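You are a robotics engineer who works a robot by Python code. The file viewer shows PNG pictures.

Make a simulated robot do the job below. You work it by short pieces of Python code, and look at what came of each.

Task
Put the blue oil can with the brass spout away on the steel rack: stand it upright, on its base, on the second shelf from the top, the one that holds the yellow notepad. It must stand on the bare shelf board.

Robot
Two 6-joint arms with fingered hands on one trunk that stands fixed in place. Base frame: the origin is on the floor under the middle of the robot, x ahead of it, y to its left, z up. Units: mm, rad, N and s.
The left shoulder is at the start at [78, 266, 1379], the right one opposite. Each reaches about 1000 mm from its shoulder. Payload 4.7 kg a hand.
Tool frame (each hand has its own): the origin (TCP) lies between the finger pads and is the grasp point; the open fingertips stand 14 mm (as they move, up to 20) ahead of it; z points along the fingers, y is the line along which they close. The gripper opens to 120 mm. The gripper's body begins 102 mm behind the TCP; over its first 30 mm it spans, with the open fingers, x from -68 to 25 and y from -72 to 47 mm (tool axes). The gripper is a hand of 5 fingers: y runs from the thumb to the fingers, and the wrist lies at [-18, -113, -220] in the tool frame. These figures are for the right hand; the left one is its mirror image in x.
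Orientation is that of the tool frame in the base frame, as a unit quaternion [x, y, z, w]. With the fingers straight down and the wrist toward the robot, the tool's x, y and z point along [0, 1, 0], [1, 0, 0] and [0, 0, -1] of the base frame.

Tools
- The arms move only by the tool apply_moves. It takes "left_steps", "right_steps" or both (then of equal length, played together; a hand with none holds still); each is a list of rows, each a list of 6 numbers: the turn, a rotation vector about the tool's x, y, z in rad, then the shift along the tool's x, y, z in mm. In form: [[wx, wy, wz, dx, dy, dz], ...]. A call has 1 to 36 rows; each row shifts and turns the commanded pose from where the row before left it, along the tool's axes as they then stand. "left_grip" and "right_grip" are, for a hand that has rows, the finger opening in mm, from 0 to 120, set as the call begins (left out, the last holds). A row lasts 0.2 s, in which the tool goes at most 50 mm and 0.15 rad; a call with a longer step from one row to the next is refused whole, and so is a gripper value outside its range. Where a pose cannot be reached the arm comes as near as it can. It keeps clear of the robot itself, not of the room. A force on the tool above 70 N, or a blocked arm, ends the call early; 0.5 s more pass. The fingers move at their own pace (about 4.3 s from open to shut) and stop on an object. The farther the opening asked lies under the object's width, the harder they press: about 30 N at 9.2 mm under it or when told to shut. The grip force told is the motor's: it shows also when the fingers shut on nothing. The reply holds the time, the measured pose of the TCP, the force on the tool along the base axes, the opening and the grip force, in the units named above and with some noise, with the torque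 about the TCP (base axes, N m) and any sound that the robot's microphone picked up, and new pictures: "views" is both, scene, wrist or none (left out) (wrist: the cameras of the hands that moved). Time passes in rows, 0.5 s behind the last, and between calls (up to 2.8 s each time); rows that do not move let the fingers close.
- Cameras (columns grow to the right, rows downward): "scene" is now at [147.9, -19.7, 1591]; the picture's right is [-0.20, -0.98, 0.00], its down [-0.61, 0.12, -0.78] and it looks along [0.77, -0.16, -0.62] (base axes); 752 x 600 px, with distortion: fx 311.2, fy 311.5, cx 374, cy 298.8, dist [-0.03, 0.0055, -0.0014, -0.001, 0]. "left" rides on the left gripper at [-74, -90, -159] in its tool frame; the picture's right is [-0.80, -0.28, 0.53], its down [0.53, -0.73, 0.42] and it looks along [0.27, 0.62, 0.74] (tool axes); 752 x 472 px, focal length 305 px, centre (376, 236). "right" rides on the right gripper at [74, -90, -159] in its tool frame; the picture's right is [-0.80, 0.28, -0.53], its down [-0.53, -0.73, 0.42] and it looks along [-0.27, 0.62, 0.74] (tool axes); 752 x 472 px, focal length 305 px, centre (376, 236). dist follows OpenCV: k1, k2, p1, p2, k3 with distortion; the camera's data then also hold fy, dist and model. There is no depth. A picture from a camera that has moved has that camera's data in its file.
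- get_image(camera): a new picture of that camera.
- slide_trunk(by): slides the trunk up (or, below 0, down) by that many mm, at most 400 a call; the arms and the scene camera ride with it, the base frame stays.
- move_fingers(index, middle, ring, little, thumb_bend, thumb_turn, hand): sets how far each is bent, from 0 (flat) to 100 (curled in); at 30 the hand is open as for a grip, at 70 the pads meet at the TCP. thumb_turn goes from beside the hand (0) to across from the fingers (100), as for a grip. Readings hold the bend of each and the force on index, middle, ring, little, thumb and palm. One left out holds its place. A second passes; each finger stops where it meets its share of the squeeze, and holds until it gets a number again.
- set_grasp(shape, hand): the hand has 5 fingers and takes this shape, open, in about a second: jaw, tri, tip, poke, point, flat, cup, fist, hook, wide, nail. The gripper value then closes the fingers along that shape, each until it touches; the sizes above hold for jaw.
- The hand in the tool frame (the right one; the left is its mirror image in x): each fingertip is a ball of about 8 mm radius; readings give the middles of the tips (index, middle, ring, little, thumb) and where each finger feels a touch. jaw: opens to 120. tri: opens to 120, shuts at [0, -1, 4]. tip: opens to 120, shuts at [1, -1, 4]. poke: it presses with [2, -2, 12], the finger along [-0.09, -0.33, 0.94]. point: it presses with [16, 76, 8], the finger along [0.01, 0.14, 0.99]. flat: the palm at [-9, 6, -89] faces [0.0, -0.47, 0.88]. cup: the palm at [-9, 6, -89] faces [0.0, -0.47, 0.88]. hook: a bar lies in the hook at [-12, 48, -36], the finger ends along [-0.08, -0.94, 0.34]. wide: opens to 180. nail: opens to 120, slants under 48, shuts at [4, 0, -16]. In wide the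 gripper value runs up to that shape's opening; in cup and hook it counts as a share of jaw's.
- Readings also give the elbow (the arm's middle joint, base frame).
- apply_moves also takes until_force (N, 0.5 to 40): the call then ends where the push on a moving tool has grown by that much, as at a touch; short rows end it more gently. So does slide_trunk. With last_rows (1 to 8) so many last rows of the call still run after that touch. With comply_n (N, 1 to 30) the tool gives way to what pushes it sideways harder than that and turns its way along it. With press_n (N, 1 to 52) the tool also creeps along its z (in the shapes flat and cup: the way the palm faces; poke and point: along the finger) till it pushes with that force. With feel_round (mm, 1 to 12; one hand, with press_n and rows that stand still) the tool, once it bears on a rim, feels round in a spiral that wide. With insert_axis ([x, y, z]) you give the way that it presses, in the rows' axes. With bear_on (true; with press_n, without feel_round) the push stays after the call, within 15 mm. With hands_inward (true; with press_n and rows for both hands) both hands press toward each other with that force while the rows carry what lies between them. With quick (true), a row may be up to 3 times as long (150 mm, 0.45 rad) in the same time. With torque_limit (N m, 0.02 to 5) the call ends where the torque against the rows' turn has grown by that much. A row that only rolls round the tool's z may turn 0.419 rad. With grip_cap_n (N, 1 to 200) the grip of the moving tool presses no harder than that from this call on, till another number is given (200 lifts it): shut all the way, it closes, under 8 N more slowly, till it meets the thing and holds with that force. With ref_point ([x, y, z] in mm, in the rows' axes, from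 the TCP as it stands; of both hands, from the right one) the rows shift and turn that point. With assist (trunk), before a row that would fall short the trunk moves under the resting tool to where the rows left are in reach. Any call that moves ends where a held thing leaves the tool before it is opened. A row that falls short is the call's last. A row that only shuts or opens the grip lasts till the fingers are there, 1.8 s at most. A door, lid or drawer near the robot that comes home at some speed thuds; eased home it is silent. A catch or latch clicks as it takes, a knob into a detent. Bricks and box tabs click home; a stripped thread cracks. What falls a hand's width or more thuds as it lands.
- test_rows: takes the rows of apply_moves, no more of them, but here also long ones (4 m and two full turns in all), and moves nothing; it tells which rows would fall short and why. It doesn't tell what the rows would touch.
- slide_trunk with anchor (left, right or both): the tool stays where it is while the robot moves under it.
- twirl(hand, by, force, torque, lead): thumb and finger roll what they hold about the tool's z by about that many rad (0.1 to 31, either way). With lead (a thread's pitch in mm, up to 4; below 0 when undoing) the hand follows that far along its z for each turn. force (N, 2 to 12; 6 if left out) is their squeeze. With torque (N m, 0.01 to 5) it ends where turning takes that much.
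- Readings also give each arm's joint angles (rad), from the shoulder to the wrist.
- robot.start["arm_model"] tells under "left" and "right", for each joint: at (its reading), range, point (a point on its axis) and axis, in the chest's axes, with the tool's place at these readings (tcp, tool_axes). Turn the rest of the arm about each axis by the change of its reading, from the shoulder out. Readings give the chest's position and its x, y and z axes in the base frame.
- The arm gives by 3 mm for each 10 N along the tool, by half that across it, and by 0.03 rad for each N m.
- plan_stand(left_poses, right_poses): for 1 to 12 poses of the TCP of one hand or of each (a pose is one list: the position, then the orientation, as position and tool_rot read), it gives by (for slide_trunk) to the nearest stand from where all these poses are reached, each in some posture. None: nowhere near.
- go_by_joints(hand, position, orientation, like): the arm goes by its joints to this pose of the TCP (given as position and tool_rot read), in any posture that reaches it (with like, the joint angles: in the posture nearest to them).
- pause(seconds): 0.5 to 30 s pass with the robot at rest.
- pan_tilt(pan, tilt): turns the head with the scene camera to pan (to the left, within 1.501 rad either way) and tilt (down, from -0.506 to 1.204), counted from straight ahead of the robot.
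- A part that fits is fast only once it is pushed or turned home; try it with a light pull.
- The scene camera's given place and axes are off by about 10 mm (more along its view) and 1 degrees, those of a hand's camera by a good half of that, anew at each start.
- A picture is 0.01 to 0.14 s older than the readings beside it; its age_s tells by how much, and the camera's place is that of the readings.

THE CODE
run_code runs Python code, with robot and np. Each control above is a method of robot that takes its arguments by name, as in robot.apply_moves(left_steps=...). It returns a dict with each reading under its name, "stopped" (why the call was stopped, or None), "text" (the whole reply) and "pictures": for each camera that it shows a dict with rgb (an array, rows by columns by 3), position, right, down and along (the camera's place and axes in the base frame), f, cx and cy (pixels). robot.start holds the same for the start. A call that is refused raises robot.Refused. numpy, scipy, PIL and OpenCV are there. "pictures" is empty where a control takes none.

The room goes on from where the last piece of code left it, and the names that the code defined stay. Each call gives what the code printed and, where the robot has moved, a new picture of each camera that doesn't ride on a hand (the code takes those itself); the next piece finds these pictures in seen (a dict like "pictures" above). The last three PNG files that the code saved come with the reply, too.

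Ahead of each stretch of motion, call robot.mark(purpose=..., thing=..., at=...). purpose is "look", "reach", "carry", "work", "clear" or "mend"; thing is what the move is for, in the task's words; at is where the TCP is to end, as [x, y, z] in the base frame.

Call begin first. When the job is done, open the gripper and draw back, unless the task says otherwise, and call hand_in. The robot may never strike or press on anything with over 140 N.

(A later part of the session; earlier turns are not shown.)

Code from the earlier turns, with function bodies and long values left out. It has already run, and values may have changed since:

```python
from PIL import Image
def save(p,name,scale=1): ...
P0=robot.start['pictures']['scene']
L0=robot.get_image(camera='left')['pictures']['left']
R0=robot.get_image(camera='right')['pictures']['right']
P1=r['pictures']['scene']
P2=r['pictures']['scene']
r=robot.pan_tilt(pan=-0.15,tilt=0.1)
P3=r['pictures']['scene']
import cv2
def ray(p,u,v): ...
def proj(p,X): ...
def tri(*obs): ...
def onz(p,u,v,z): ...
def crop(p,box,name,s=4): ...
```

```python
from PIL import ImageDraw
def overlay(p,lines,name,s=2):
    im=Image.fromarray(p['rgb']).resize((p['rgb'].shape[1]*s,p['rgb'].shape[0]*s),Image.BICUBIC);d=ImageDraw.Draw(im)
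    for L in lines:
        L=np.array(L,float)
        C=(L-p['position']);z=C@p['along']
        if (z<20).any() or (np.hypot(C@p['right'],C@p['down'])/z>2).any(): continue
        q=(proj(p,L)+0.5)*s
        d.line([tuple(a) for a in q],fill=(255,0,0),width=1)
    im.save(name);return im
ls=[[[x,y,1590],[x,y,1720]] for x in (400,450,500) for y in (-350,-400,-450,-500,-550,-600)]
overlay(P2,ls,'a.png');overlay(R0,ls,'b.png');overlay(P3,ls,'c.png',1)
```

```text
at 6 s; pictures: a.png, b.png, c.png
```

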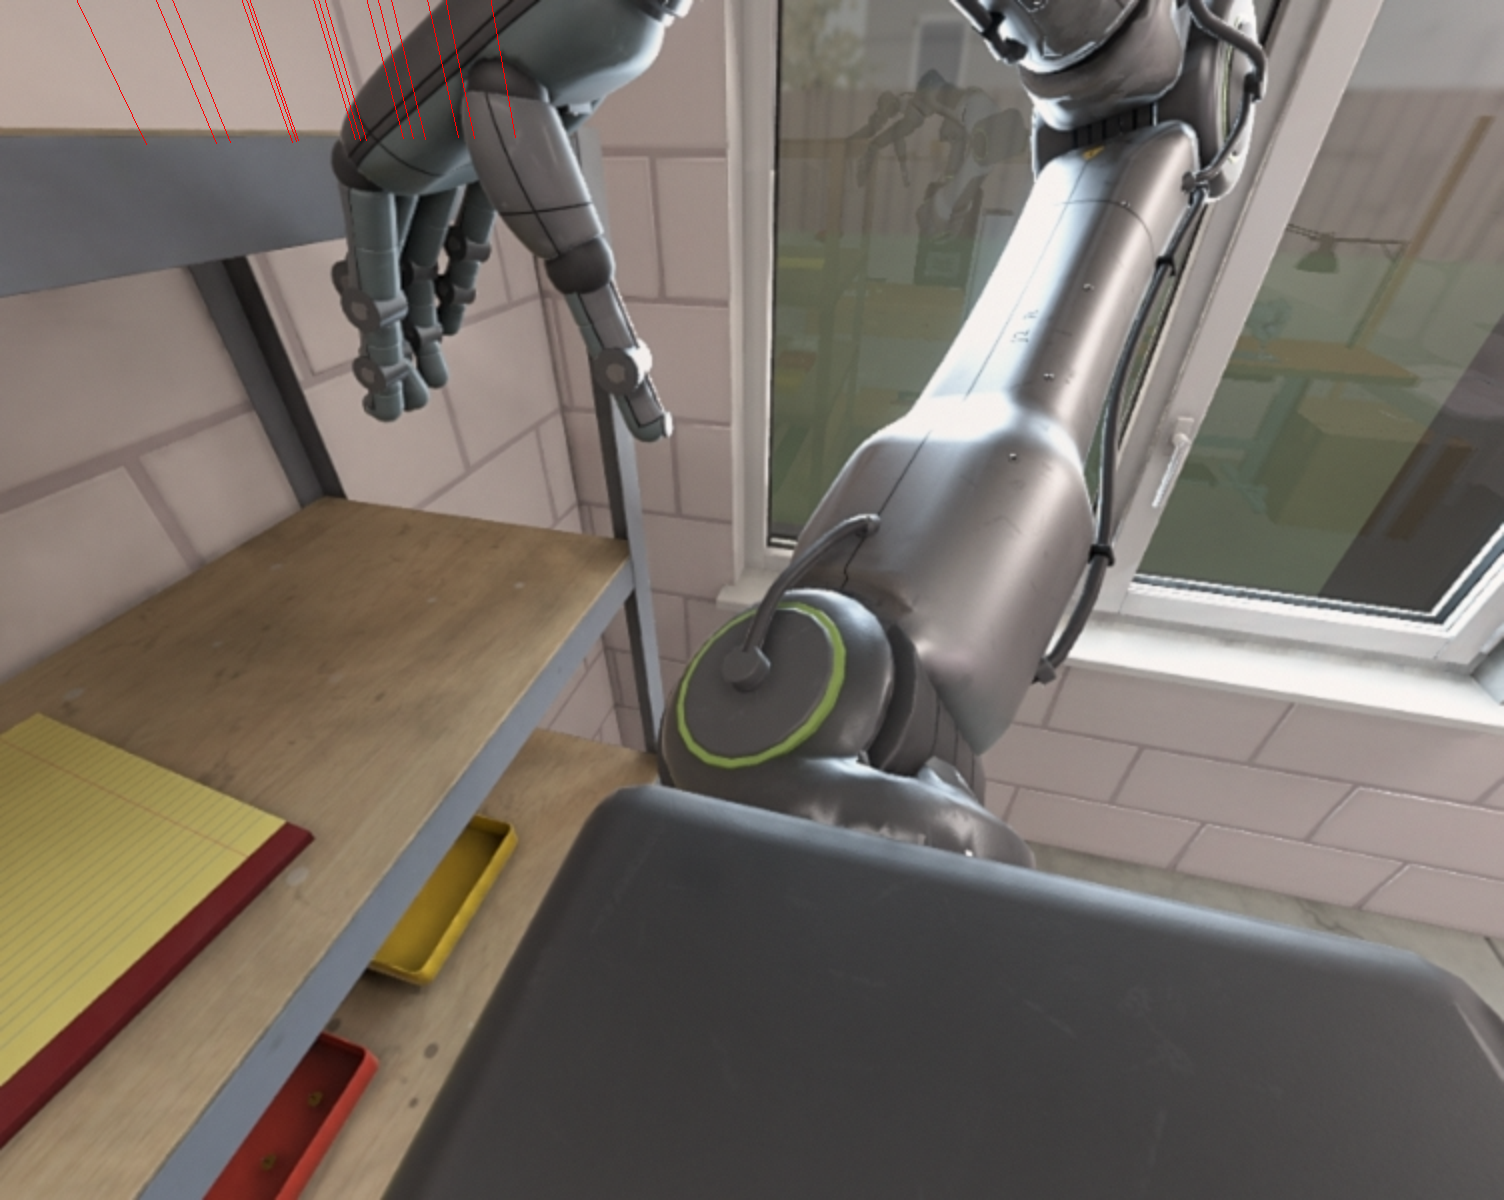

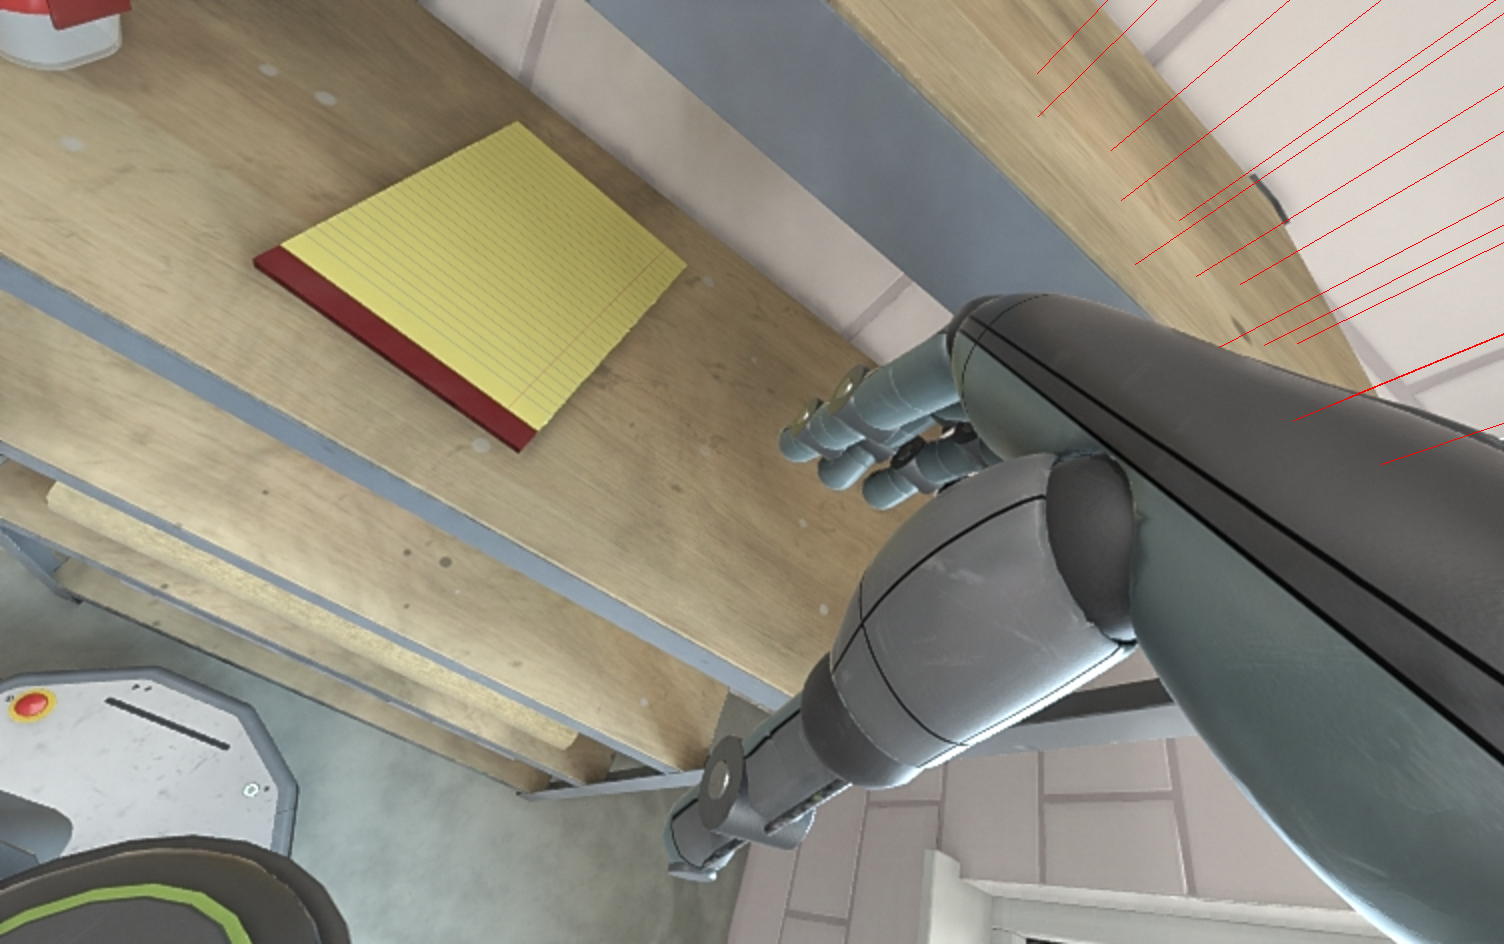

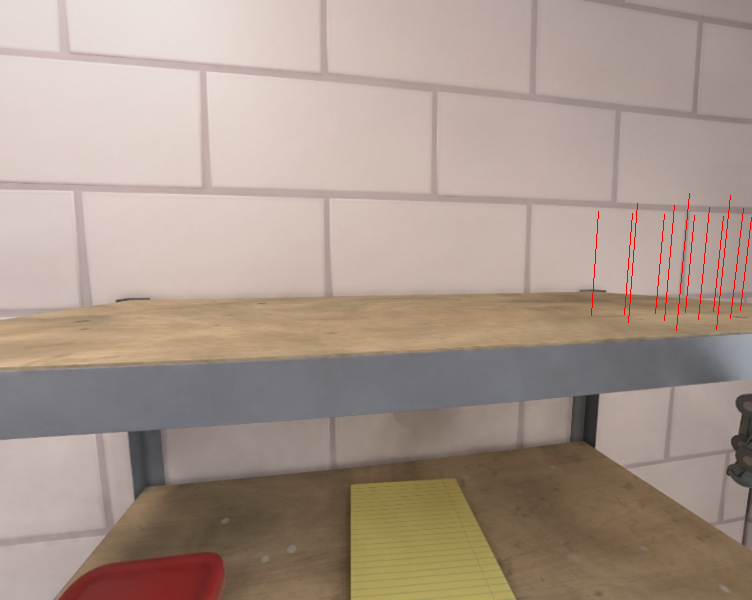

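```python
robot.mark(purpose="look",thing="blue oil can",at=robot.start['left_position'])
r=robot.pan_tilt(pan=0.35,tilt=1.1)
P4=r['pictures']['scene'];save(P4,'s.png',2)
print({k:v for k,v in P4.items() if k!='rgb'})
```

```text
{'position': array([ 117.6,   23.9, 1554.2]), 'right': array([ 3.427e-01, -9.394e-01, -5.000e-04]), 'down': array([-0.8376, -0.3053, -0.453 ]), 'along': array([ 0.4255,  0.1556, -0.8915]), 'f': 311.2, 'cx': 374.0, 'cy': 298.8, 'fy': 311.5, 'dist': array([-0.03  ,  0.0055, -0.0014, -0.001 ,  0.    ]), 'model': 'radial', 'age_s': 0.047}
at 8 s; pictures: scene, s.png
```

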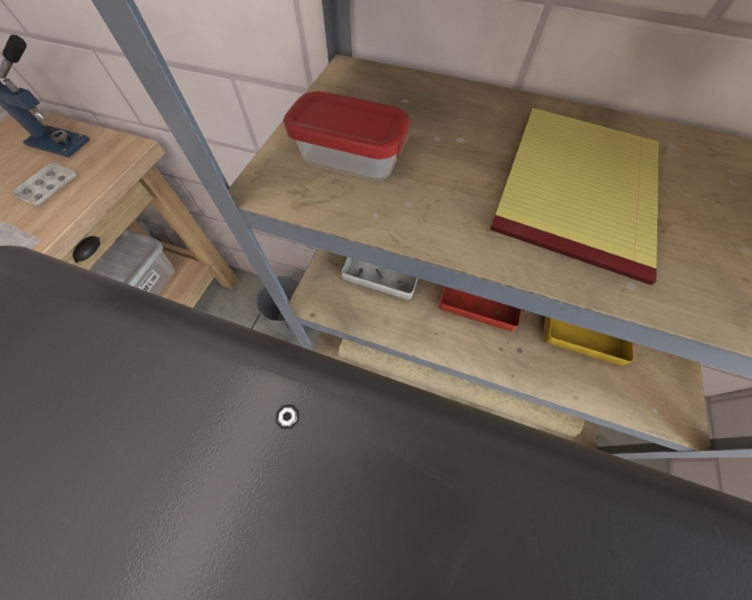

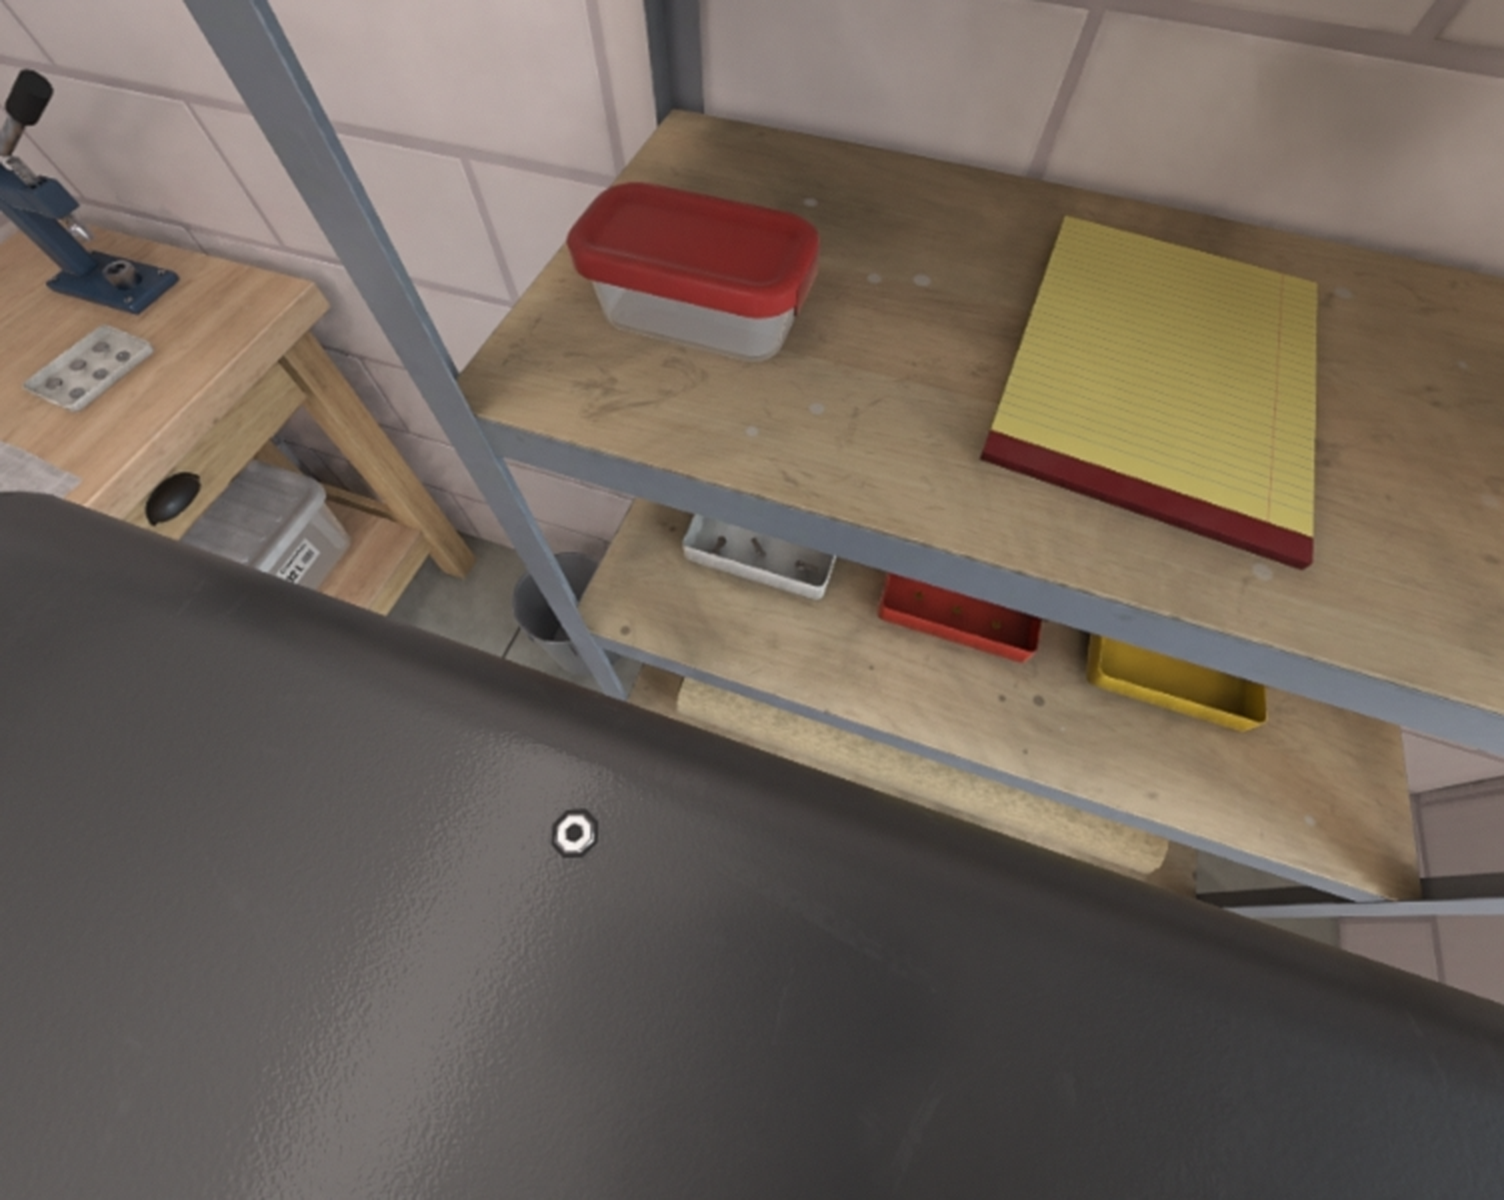

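```python
def topview(p,z,xr=(-1000,1000),yr=(-1400,1400),res=5):
    xs=np.arange(xr[1],xr[0],-res);ys=np.arange(yr[1],yr[0],-res)
    X,Y=np.meshgrid(xs,ys,indexing='ij');G=np.stack([X,Y,np.full_like(X,z)],-1).reshape(-1,3).astype(float)
    C=G-p['position'];zz=C@p['along'];ok=(zz>1)&(np.hypot(C@p['right'],C@p['down'])<1.8*zz)
    q=proj(p,G);q[~ok]=-10
    q=q.reshape(len(xs),len(ys),2).astype(np.float32)
    return cv2.remap(p['rgb'],q[...,0],q[...,1],cv2.INTER_LINEAR)
def grid(im,xr=(-1000,1000),yr=(-1400,1400),res=5,st=500):
    im=im.copy()
    for x in range(-2000,2001,st): cv2.line(im,(0,int((xr[1]-x)/res)),(im.shape[1],int((xr[1]-x)/res)),(0,255,0) if x else (255,0,0),1)
    for y in range(-2000,2001,st): cv2.line(im,(int((yr[1]-y)/res),0),(int((yr[1]-y)/res),im.shape[0]),(0,255,0) if y else (255,0,0),1)
    return im
for z,n in ((0,'a.png'),(800,'b.png')):
    t=[grid(topview(p,z)) for p in (P0,P1,P2,P4,L0,R0)]
    Image.fromarray(np.vstack([np.hstack(t[:3]),np.hstack(t[3:])])).save(n)
```

```text
at 8 s; pictures: a.png, b.png
```

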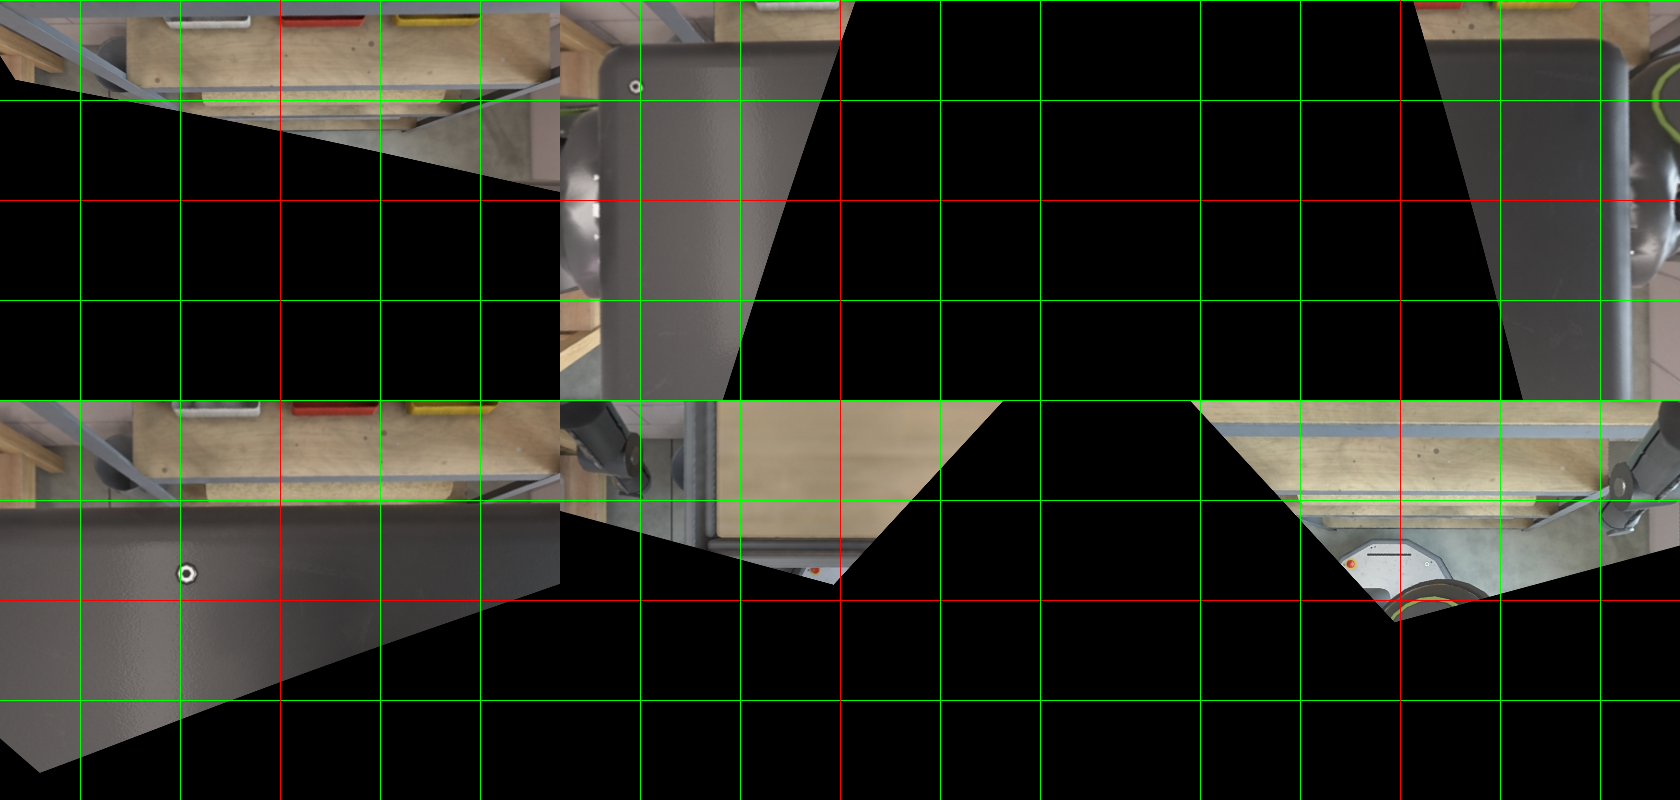

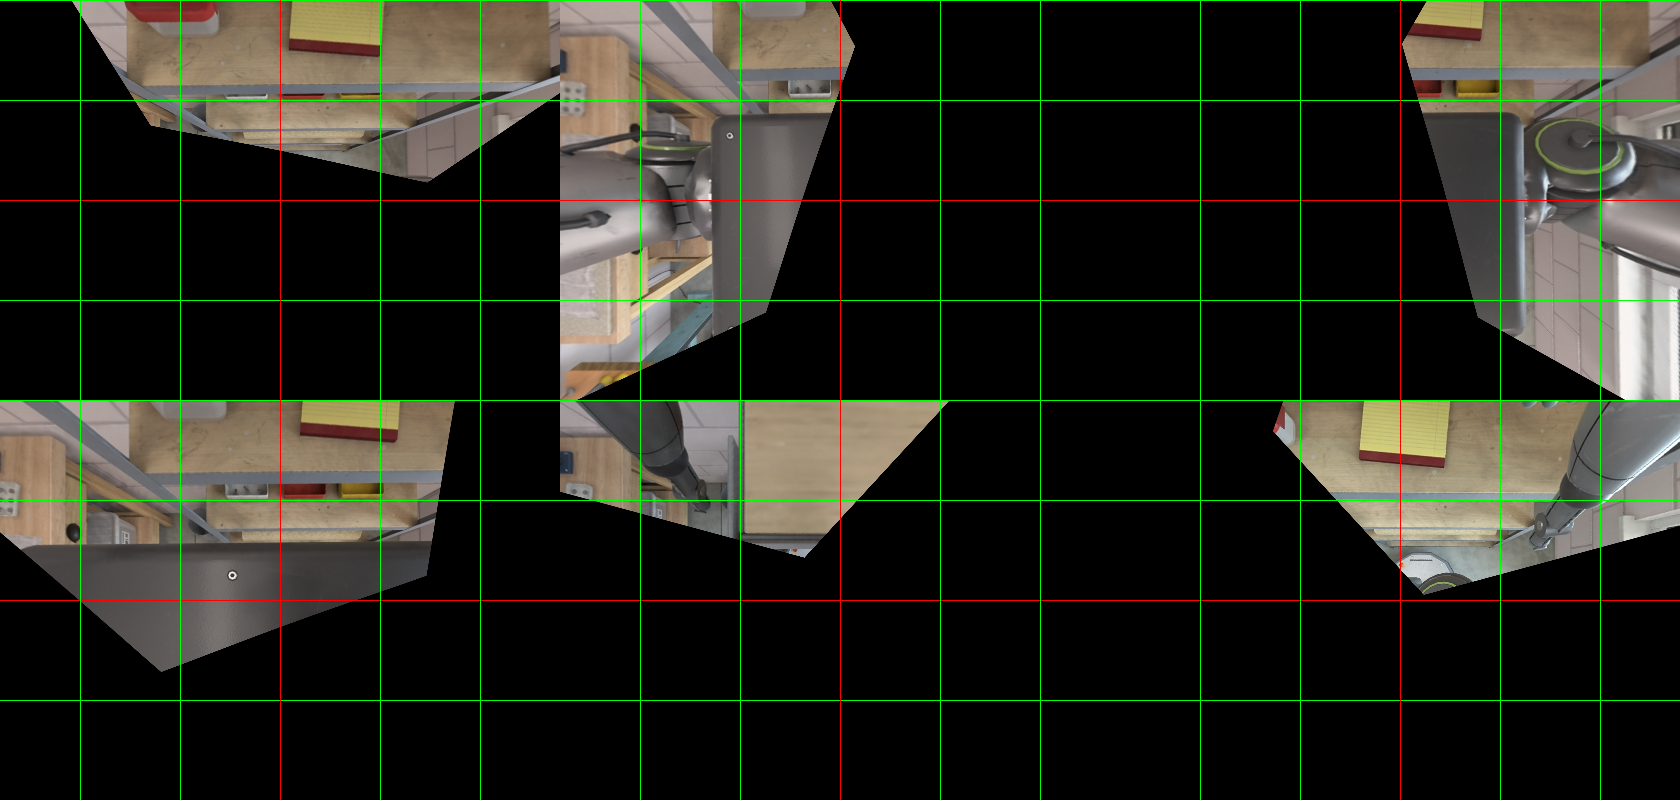

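```python
robot.mark(purpose="look",thing="blue oil can",at=robot.start['left_position'])
r=robot.pan_tilt(pan=0.72,tilt=0.35)
P5=r['pictures']['scene'];save(P5,'s.png',2)
print({k:v for k,v in P5.items() if k!='rgb'})
```

```text
{'position': array([ 132.5,   70.8, 1623.8]), 'right': array([ 0.66  , -0.7513, -0.0008]), 'down': array([-0.2597, -0.2271, -0.9386]), 'along': array([ 0.705 ,  0.6197, -0.345 ]), 'f': 311.2, 'cx': 374.0, 'cy': 298.8, 'fy': 311.5, 'dist': array([-0.03  ,  0.0055, -0.0014, -0.001 ,  0.    ]), 'model': 'radial', 'age_s': 0.045}
at 10 s; pictures: scene, s.png
```

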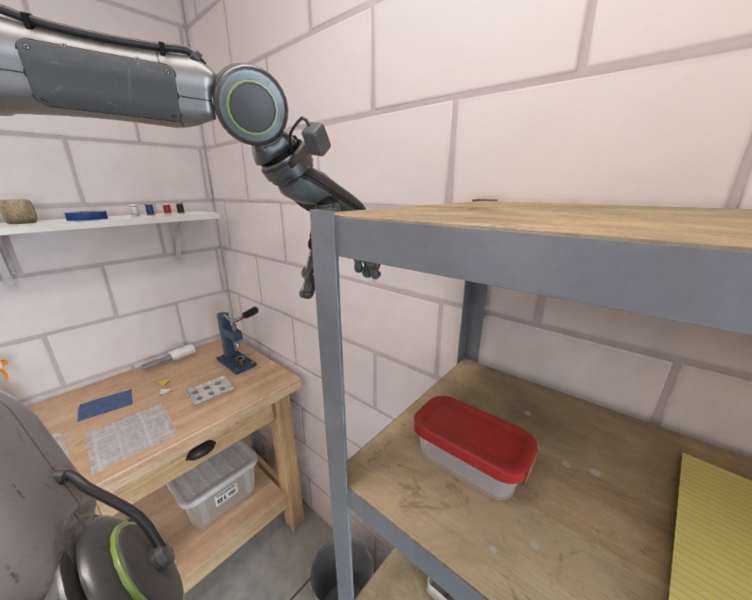

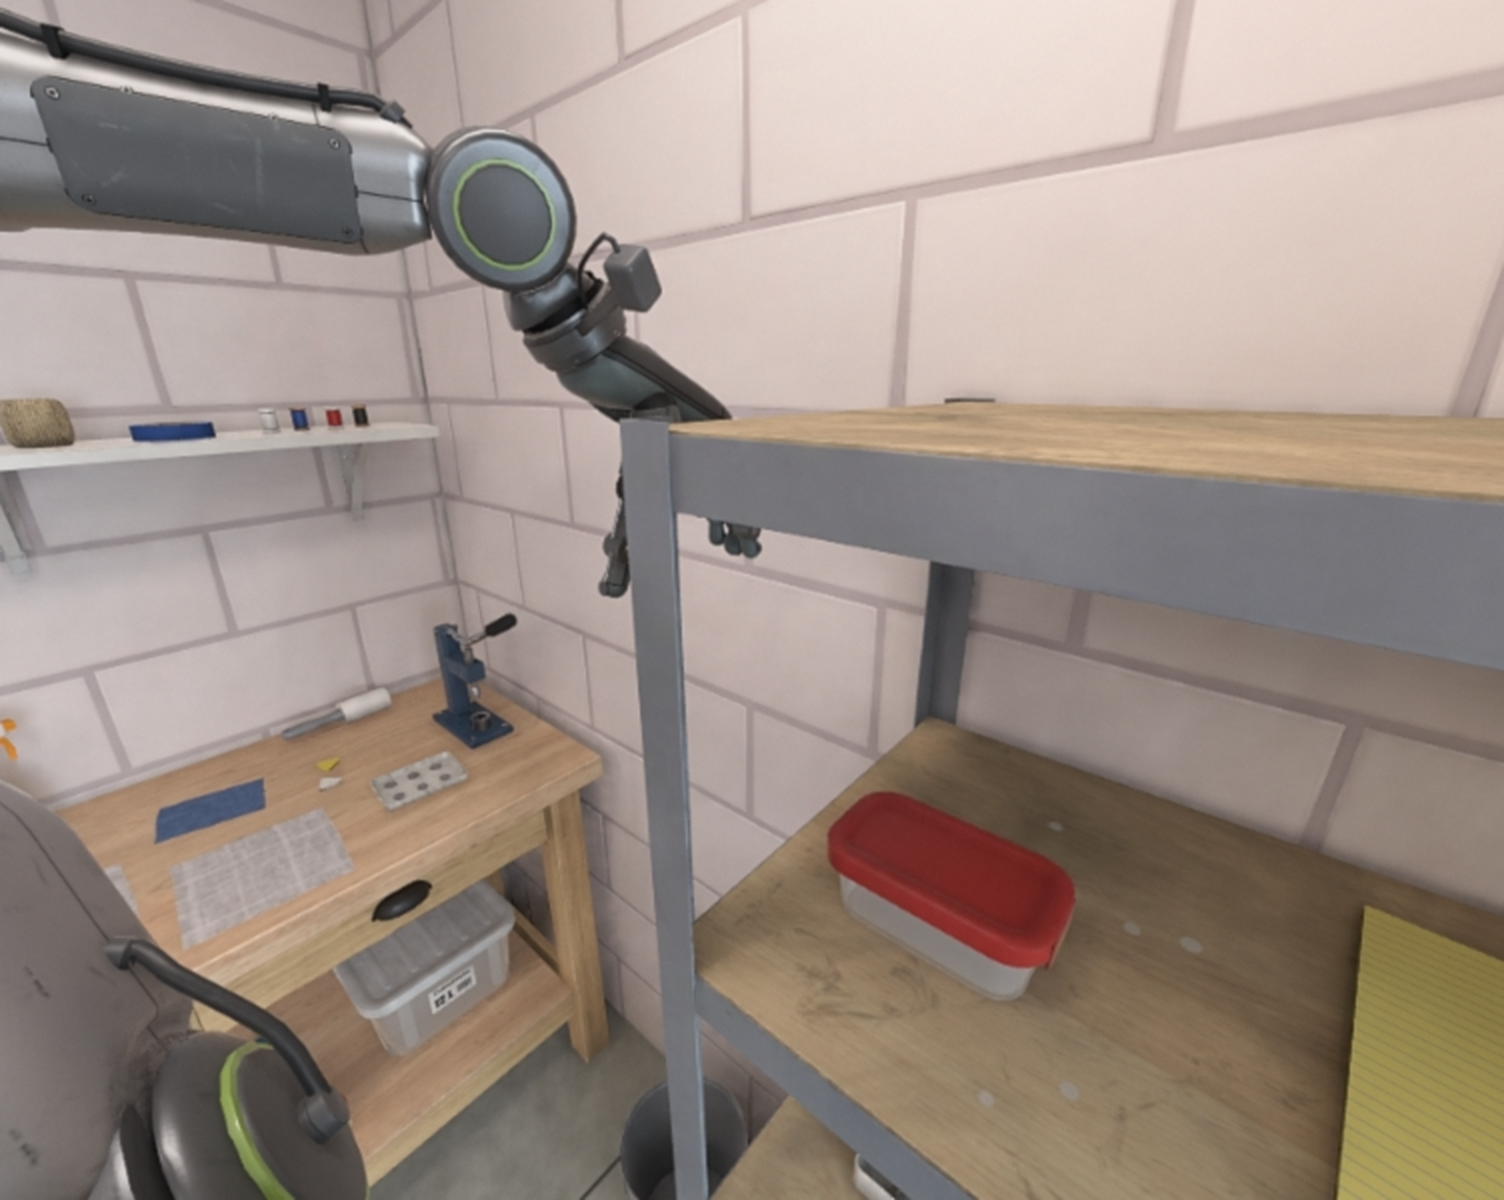

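```python
from scipy.spatial.transform import Rotation as Rot, Slerp
from scipy.optimize import least_squares
AM=robot.start['arm_model']
def fk(side,q,chest=(0.3,-0.5,1377.3)):
    m=AM[side];R=np.eye(3);t=np.zeros(3);pts=[];axs=[]
    for i in range(7):
        p=np.array(m['point'][i]);a=np.array(m['axis'][i])
        pts.append(R@p+t);axs.append(R@a)
        if i==2: continue
        a=a/np.linalg.norm(a)
        Ri=Rot.from_rotvec(a*(q[i]-m['at'][i])).as_matrix()
        t=t+R@(p-Ri@p);R=R@Ri
    c=np.array(chest)
    return R@np.array(m['tcp'])+t+c,R@np.array(m['tool_axes']).T,np.array(pts)+c,np.array(axs)
IDX=[0,1,3,4,5,6]
def ik(side,p,R,q0,cz=1377.3,it=60):
    rg=np.array(AM[side]['range']);q=np.array(q0,float)
    for k in range(it):
        P,Rc,pts,axs=fk(side,q,(0.3,-0.5,cz))
        e=np.r_[p-P,300*Rot.from_matrix(R@Rc.T).as_rotvec()]
        if np.linalg.norm(e)<0.2:break
        J=np.array([np.r_[np.cross(axs[i],P-pts[i]),300*axs[i]] for i in IDX]).T
        dq=np.linalg.solve(J.T@J+100*np.eye(6),J.T@e)
        dq*=min(1,0.4/np.abs(dq).max())
        q[IDX]+=dq;q=np.clip(q,rg[:,0],rg[:,1])
    return q,np.linalg.norm(e)
def ikall(side,p,R,cz=1377.3,n=30):
    rg=np.array(AM[side]['range']);rs=np.random.RandomState(0);out=[]
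    for k in range(n):
        q,e=ik(side,np.array(p,float),R,rs.uniform(rg[:,0],rg[:,1]),cz)
        if e<1 and not any(np.abs(q-o).max()<0.05 for o in out): out.append(q)
    return out
np.set_printoptions(precision=2,suppress=True,linewidth=150)
print('shelf BL',tri((P0,146,275),(P1,674,289),(P3,145,486),(P4,336,55),(P5,465,358)))
print('pad BL',tri((P0,335.5,267),(P3,351,484),(P4,533,108),(P5,682,453)))
print('spot',tri((P0,288,311.5),(P3,291.5,549),(P4,460.5,140),(P5,595,472),(R0,162,49)))
print('spot2',tri((P0,257,390.5),(P4,408,204),(P5,534,545),(R0,36,72),(P1,695.5,496.5)))
print('spot3',tri((P0,469,374),(P4,631,286),(R0,240,222),(P2,148,438)))
print(r['text'])
print({k:v for k,v in L0.items() if k!='rgb'})
```

```text
shelf BL (array([ 772.6,  342.4, 1226. ]), [np.float64(1.7), np.float64(1.0), np.float64(0.2), np.float64(4.3), np.float64(3.7)])
pad BL (array([ 724.1,  -54.8, 1227.4]), [np.float64(2.1), np.float64(2.3), np.float64(2.4), np.float64(3.6)])
spot (array([ 615.4,   47.1, 1210.8]), [np.float64(2.8), np.float64(4.7), np.float64(2.4), np.float64(3.9), np.float64(4.9)])
spot2 (array([ 444. ,   87.5, 1215.5]), [np.float64(4.5), np.float64(3.3), np.float64(3.1), np.float64(4.6), np.float64(2.5)])
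spot3 (array([ 410.7, -218.1, 1213.6]), [np.float64(2.6), np.float64(1.8), np.float64(2.7), np.float64(4.3)])
clock: 9.6
left_position: [449.6, 407.8, 1488.2]
left_tool_rot: [0.707, 0.707, -0.001, 0.0]
left_force: [-0.4, -0.1, -0.2]
left_torque: [0.0, 0.05, -0.02]
left_grip_width: 119.5
left_grasp_force: 0.1
left_shape: jaw
left_bend: [30.0, 30.0, 30.0, 30.0, 30.0, 97.0]
left_finger forces: [0.0, 0.0, 0.0, 0.1, 0.0, 0.0]
left_fingertips: [[-7.0, 68.1, 3.8], [13.2, 68.1, 4.5], [33.2, 69.6, -0.2], [51.4, 66.0, -21.9], [0.2, -69.4, 3.5]]
left_joint angles: [0.356, 2.449, 0.0, 2.072, 2.203, -0.929, 0.527]
left_elbow: [28.4, 540.0, 1704.2]
right_position: [263.7, -344.6, 1489.2]
right_tool_rot: [0.707, 0.708, -0.001, -0.001]
right_force: [0.6, 0.4, -1.0]
right_torque: [-0.02, 0.02, 0.02]
right_grip_width: 119.8
right_grasp_force: 0.0
right_shape: jaw
right_bend: [30.0, 30.0, 30.0, 30.0, 30.0, 97.0]
right_finger forces: [0.0, 0.1, 0.0, 0.0, 0.1, 0.1]
right_fingertips: [[7.5, 68.2, 4.2], [-13.2, 68.6, 4.2], [-32.6, 68.9, -0.1], [-50.8, 67.1, -21.1], [0.3, -69.3, 2.5]]
right_joint angles: [1.098, 2.248, 0.0, 2.414, -0.833, 1.433, -2.199]
right_elbow: [-36.2, -613.2, 1602.4]
trunk travel left (down, up): [-854.0, 86.0]
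chest position: [0.2, -0.5, 1377.3]
chest axes: [[1.0, 0.0, -0.0012], [0.0, 1.0, 0.0], [0.0012, 0.0, 1.0]]
head pan, tilt: [0.721, 0.351]
{'position': array([ 357.2,  334.3, 1646.7]), 'right': array([-0.28, -0.8 , -0.53]), 'down': array([-0.73,  0.53, -0.42]), 'along': array([ 0.62,  0.27, -0.74]), 'f': 305.0, 'cx': 376.0, 'cy': 236.0, 'age_s': 0.054}
at 10 s; pictures: none, as the robot has not moved
```

```python
maskL=np.ones((472,752),np.uint8)
cv2.fillPoly(maskL,[np.array([(0,268),(180,180),(260,148),(300,152),(380,215),(335,255),(380,335),(445,405),(432,436),(375,420),(328,390),(240,330),(188,412),(100,472),(0,472)])],0)
CAM={'left':(np.array([-74,-90,-159.]),np.array([[-0.80,-0.28,0.53],[0.53,-0.73,0.42],[0.27,0.62,0.74]])),
     'right':(np.array([74,-90,-159.]),np.array([[-0.80,0.28,-0.53],[-0.53,-0.73,0.42],[-0.27,0.62,0.74]]))}
def vis(side,P,R,G):
    o=P+R@CAM[side][0];C=(G-o)@R@CAM[side][1].T
    z=np.maximum(C[:,2],1e-3);u=376+305*C[:,0]/z;v=236+305*C[:,1]/z
    ok=(C[:,2]>0)&(u>=0)&(u<751)&(v>=0)&(v<471)
    m=maskL if side=='left' else maskL[:,::-1]
    out=np.zeros(len(G),bool);out[ok]=m[v[ok].astype(int),u[ok].astype(int)]>0
    return out
G1=np.array([[x,y,z] for x in range(-500,400,100) for y in range(350,1050,100) for z in (0,400,800)],float)
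G2=np.array([[x,y,880] for x in range(-400,101,50) for y in range(1050,1400,50)],float)
qL=np.array(r['left_joint angles']);qR=np.array(r['right_joint angles'])
rs=np.random.RandomState(1);rg=np.array(AM['left']['range']);res=[]
for k in range(12000):
    q=np.clip(qL+rs.randn(7)*[.5,.5,0,.5,.6,.6,.8],rg[:,0]+.0,rg[:,1]-.0)
    P,R,pts,_=fk('left',q)
    if P[1]<520 or pts[5][1]<520 or P[0]>550 or P[2]<1200: continue
    a,b=vis('left',P,R,G1).mean(),vis('left',P,R,G2).mean()
    res.append((a+0.6*b-0.25*np.linalg.norm(q-qL),a,b,q,P,R,pts))
res.sort(key=lambda t:-t[0])
for s,a,b,q,P,R,pts in res[:8]: print(round(s,2),round(a,2),round(b,2),q,P,'y',R[:,1],'z',R[:,2],'elb',pts[3])
```

```text
1.22 0.98 1.0 [ 0.26  2.57  0.    1.41  2.06 -2.01 -0.1 ] [ 262.59  604.29 1657.94] y [ 0.73  0.35 -0.58] z [-0.67  0.27 -0.69] elb [  34.52  498.97 1735.6 ]
1.19 0.96 0.96 [-0.35  2.42  0.    1.43  2.02 -1.69 -0.05] [ 346.64  702.7  1427.34] y [ 0.5   0.36 -0.79] z [-0.86  0.17 -0.47] elb [ 166.35  556.36 1675.54]
1.19 0.95 0.9 [-0.33  2.57  0.    1.56  2.06 -1.73  0.73] [ 364.11  626.23 1442.15] y [ 0.28  0.84 -0.47] z [-0.79 -0.07 -0.61] elb [ 180.31  506.05 1712.91]
1.15 0.97 0.81 [-0.07  2.29  0.    1.58  1.91 -1.76  0.09] [ 334.05  680.24 1437.86] y [ 0.61  0.35 -0.71] z [-0.79  0.19 -0.58] elb [ 111.03  587.95 1657.08]
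1.12 0.96 0.78 [ 0.06  2.04  0.    2.05  1.86 -1.78 -0.12] [ 297.95  609.19 1324.25] y [ 0.48 -0.21 -0.85] z [-0.68  0.52 -0.52] elb [  97.61  646.87 1572.27]
1.11 0.94 0.91 [-0.02  2.12  0.    1.73  1.96 -1.65 -0.65] [ 349.25  673.5  1356.47] y [ 0.46 -0.44 -0.77] z [-0.54  0.55 -0.64] elb [ 102.04  631.21 1599.38]
1.1 0.92 0.87 [-0.04  2.53  0.    1.57  2.03 -2.01  0.07] [ 289.07  613.35 1558.46] y [ 0.44  0.48 -0.76] z [-0.9   0.18 -0.41] elb [ 108.98  511.98 1726.06]
1.09 0.94 0.88 [-0.54  2.57  0.    1.54  2.42 -1.82  1.11] [ 351.89  556.23 1376.13] y [-0.23  0.8  -0.55] z [-0.69 -0.53 -0.49] elb [ 224.43  514.26 1686.44]
at 10 s; pictures: none, as the robot has not moved
```

```python
S=r
def pose(side,s=None):
    s=s or S
    return np.array(s[side+'_position'],float),Rot.from_quat(s[side+'_tool_rot']).as_matrix()
def rows_from(poses):
    rows=[]
    for (p0,R0_),(p1,R1_) in zip(poses[:-1],poses[1:]):
        rows.append([float(a) for a in np.r_[Rot.from_matrix(R0_.T@R1_).as_rotvec(),R0_.T@(p1-p0)]])
    return rows
def ease(n,ramp=2):
    v=np.minimum(np.minimum(np.arange(1,n+1),np.arange(n,0,-1))/(ramp+1.),1);return np.r_[0,np.cumsum(v)/v.sum()]
def brief(s,side):
    print('stopped:',s['stopped'],'t',s['clock'],'chest',s['chest position'])
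    for k in ('position','tool_rot','force','torque','grip_width','grasp_force','finger forces','joint angles','elbow'): print(' ',k,s[side+'_'+k])
    for k in s:
        if k not in robot.start: print(' *',k,s[k])
qT=np.array([-0.05,2.35,0,1.55,2.0,-1.72,0.2])
ps=[fk('left',qL+(qT-qL)*t)[:2] for t in ease(11)]
for P,R in ps: print(P,P+R@CAM['left'][0],P+R@[0,-69,3])
print(vis('left',*ps[-1],G1).mean(),vis('left',*ps[-1],G2).mean())
rows=rows_from(ps);print(np.abs(np.array(rows)).max(0))
t=robot.test_rows(left_steps=rows);print(t['text'])
```

```text
[ 445.63  407.72 1490.3 ] [ 355.59  333.57 1649.21] [ 376.63  407.66 1487.26]
[ 446.02  418.46 1488.15] [ 360.62  340.5  1647.79] [ 376.98  417.52 1486.66]
[ 445.82  439.92 1483.9 ] [ 370.16  354.66 1644.72] [ 376.83  437.13 1485.61]
[ 443.06  471.86 1477.8 ] [ 383.11  376.59 1639.62] [ 374.56  466.09 1484.45]
[ 437.39  503.15 1472.2 ] [ 394.34  399.15 1634.02] [ 369.92  494.22 1483.93]
[ 428.91  533.43 1467.31] [ 403.8   422.15 1628.07] [ 363.08  521.2  1484.22]
[ 417.8   562.33 1463.36] [ 411.47  445.38 1621.91] [ 354.25  546.73 1485.47]
[ 404.28  589.52 1460.52] [ 417.37  468.63 1615.67] [ 343.73  570.54 1487.79]
[ 388.66  614.67 1458.98] [ 421.55  491.7  1609.49] [ 331.83  592.42 1491.3 ]
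[ 371.3   637.52 1458.88] [ 424.12  514.43 1603.5 ] [ 318.92  612.17 1496.07]
[ 358.97  651.36 1459.67] [ 425.01  529.3  1599.66] [ 309.95  624.09 1499.97]
[ 352.62  657.84 1460.34] [ 425.21  536.63 1597.81] [ 305.41  629.67 1502.14]
0.9894179894179894 0.4155844155844156
[ 0.1   0.05  0.04 31.67  6.29 13.5 ]
every row is in reach
left fingertips at the last pose, as now bent (base frame): [[397.0, 680.0, 1411.0], [392.0, 698.0, 1417.0], [392.0, 716.0, 1428.0], [403.0, 729.0, 1450.0], [307.0, 630.0, 1501.0]]
at 10 s; pictures: scene
```

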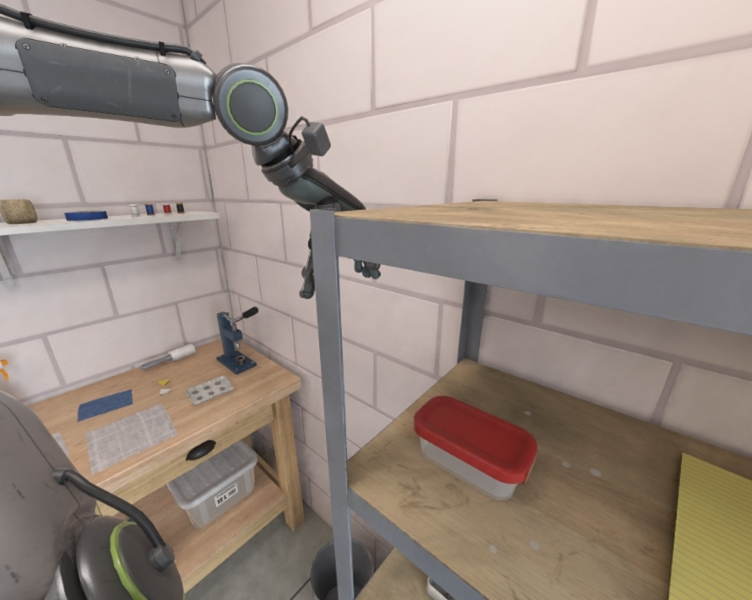

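```python
qT=np.array([-0.1,2.35,0,1.52,1.95,-1.82,0.1])
ps=[fk('left',qL+(qT-qL)*t)[:2] for t in ease(11)]
print(ps[-1][0],vis('left',*ps[-1],G1).mean(),vis('left',*ps[-1],G2).mean())
rows=rows_from(ps)
robot.mark(purpose="look",thing="blue oil can",at=ps[-1][0].round().tolist())
S=robot.apply_moves(left_steps=rows,views='both');brief(S,'left')
L1=S['pictures']['left'];P6=S['pictures']['scene'];save(L1,'l.png',2)
```

```text
[ 326.67  677.33 1466.52] 0.9841269841269841 0.935064935064935
stopped: None t 13.1 chest [1.5, 0.7, 1376.9]
  position [329.0, 677.5, 1464.2]
  tool_rot [0.501, 0.725, -0.2, -0.428]
  force [0.6, 0.3, -0.5]
  torque [-0.03, 0.02, 0.02]
  grip_width 119.6
  grasp_force 0.2
  finger forces [0.0, 0.0, 0.0, 0.0, 0.1, 0.0]
  joint angles [-0.082, 2.342, 0.0, 1.531, 1.943, -1.829, 0.112]
  elbow [116.7, 575.0, 1671.8]
 * left joints allow a turn about the tool's z of [1.047, -1.222]
at 13 s; pictures: scene, l.png
```

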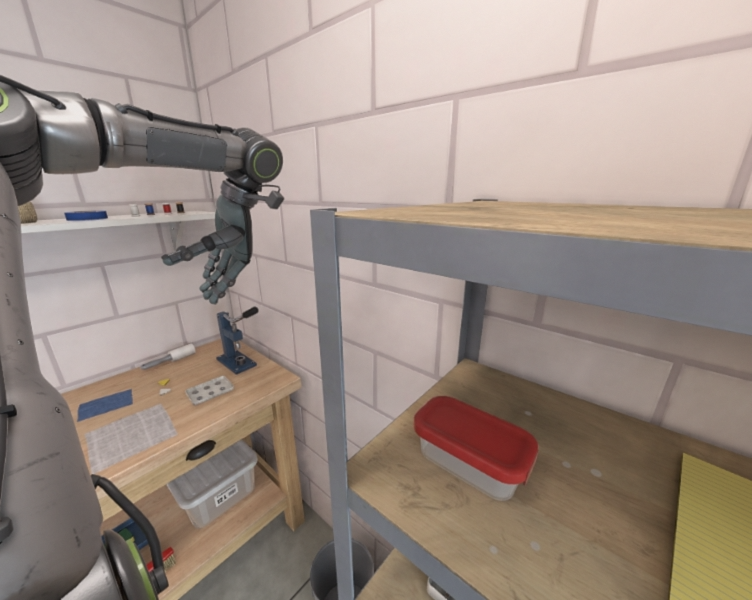

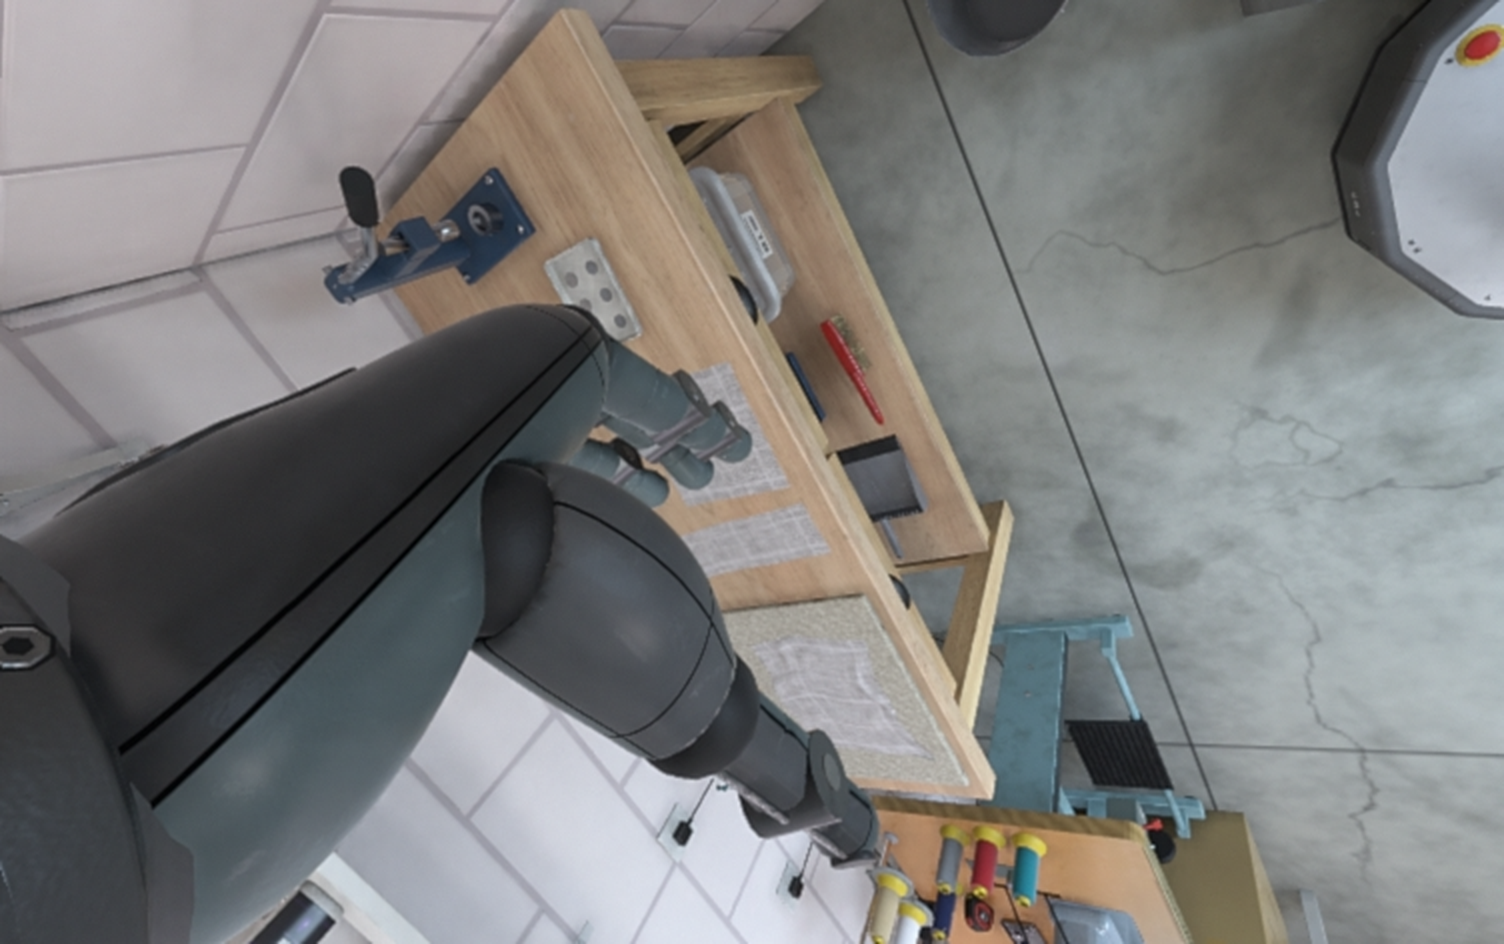

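```python
print(onz(P2,396,131,1225))
a=P2['rgb'][110:280,384:490].astype(np.float32)
lo=np.percentile(a[20:150,3:40].reshape(-1,3),0.5,0);hi=np.percentile(a[20:100,3:50].reshape(-1,3),99.8,0)
a=np.clip((a-lo)/(hi-lo),0,1)*255
Image.fromarray(a.astype(np.uint8)).resize((106*7,170*7),Image.BICUBIC).save('a.png')
crop(P0,(200,380,640,600),'b.png',4)
print([onz(P2,*uv,900) for uv in [(360,297),(535,330),(752,360)]])
print(onz(P0,507,560,0),onz(R0,261,397,0),onz(R0,39,301,0),onz(L1,622,7,0))
```

```text
[  575.7 -2449.3  1225. ]
[array([ 376. , -972.2,  900. ]), array([-232. , -954.6,  900. ]), array([-858.6, -986.3,  900. ])]
[ 338.6 -610.     0. ] [ 351.9 -620.     0. ] [351.7 321.4   0. ] [349.9 348.3   0. ]
at 13 s; pictures: a.png, b.png
```

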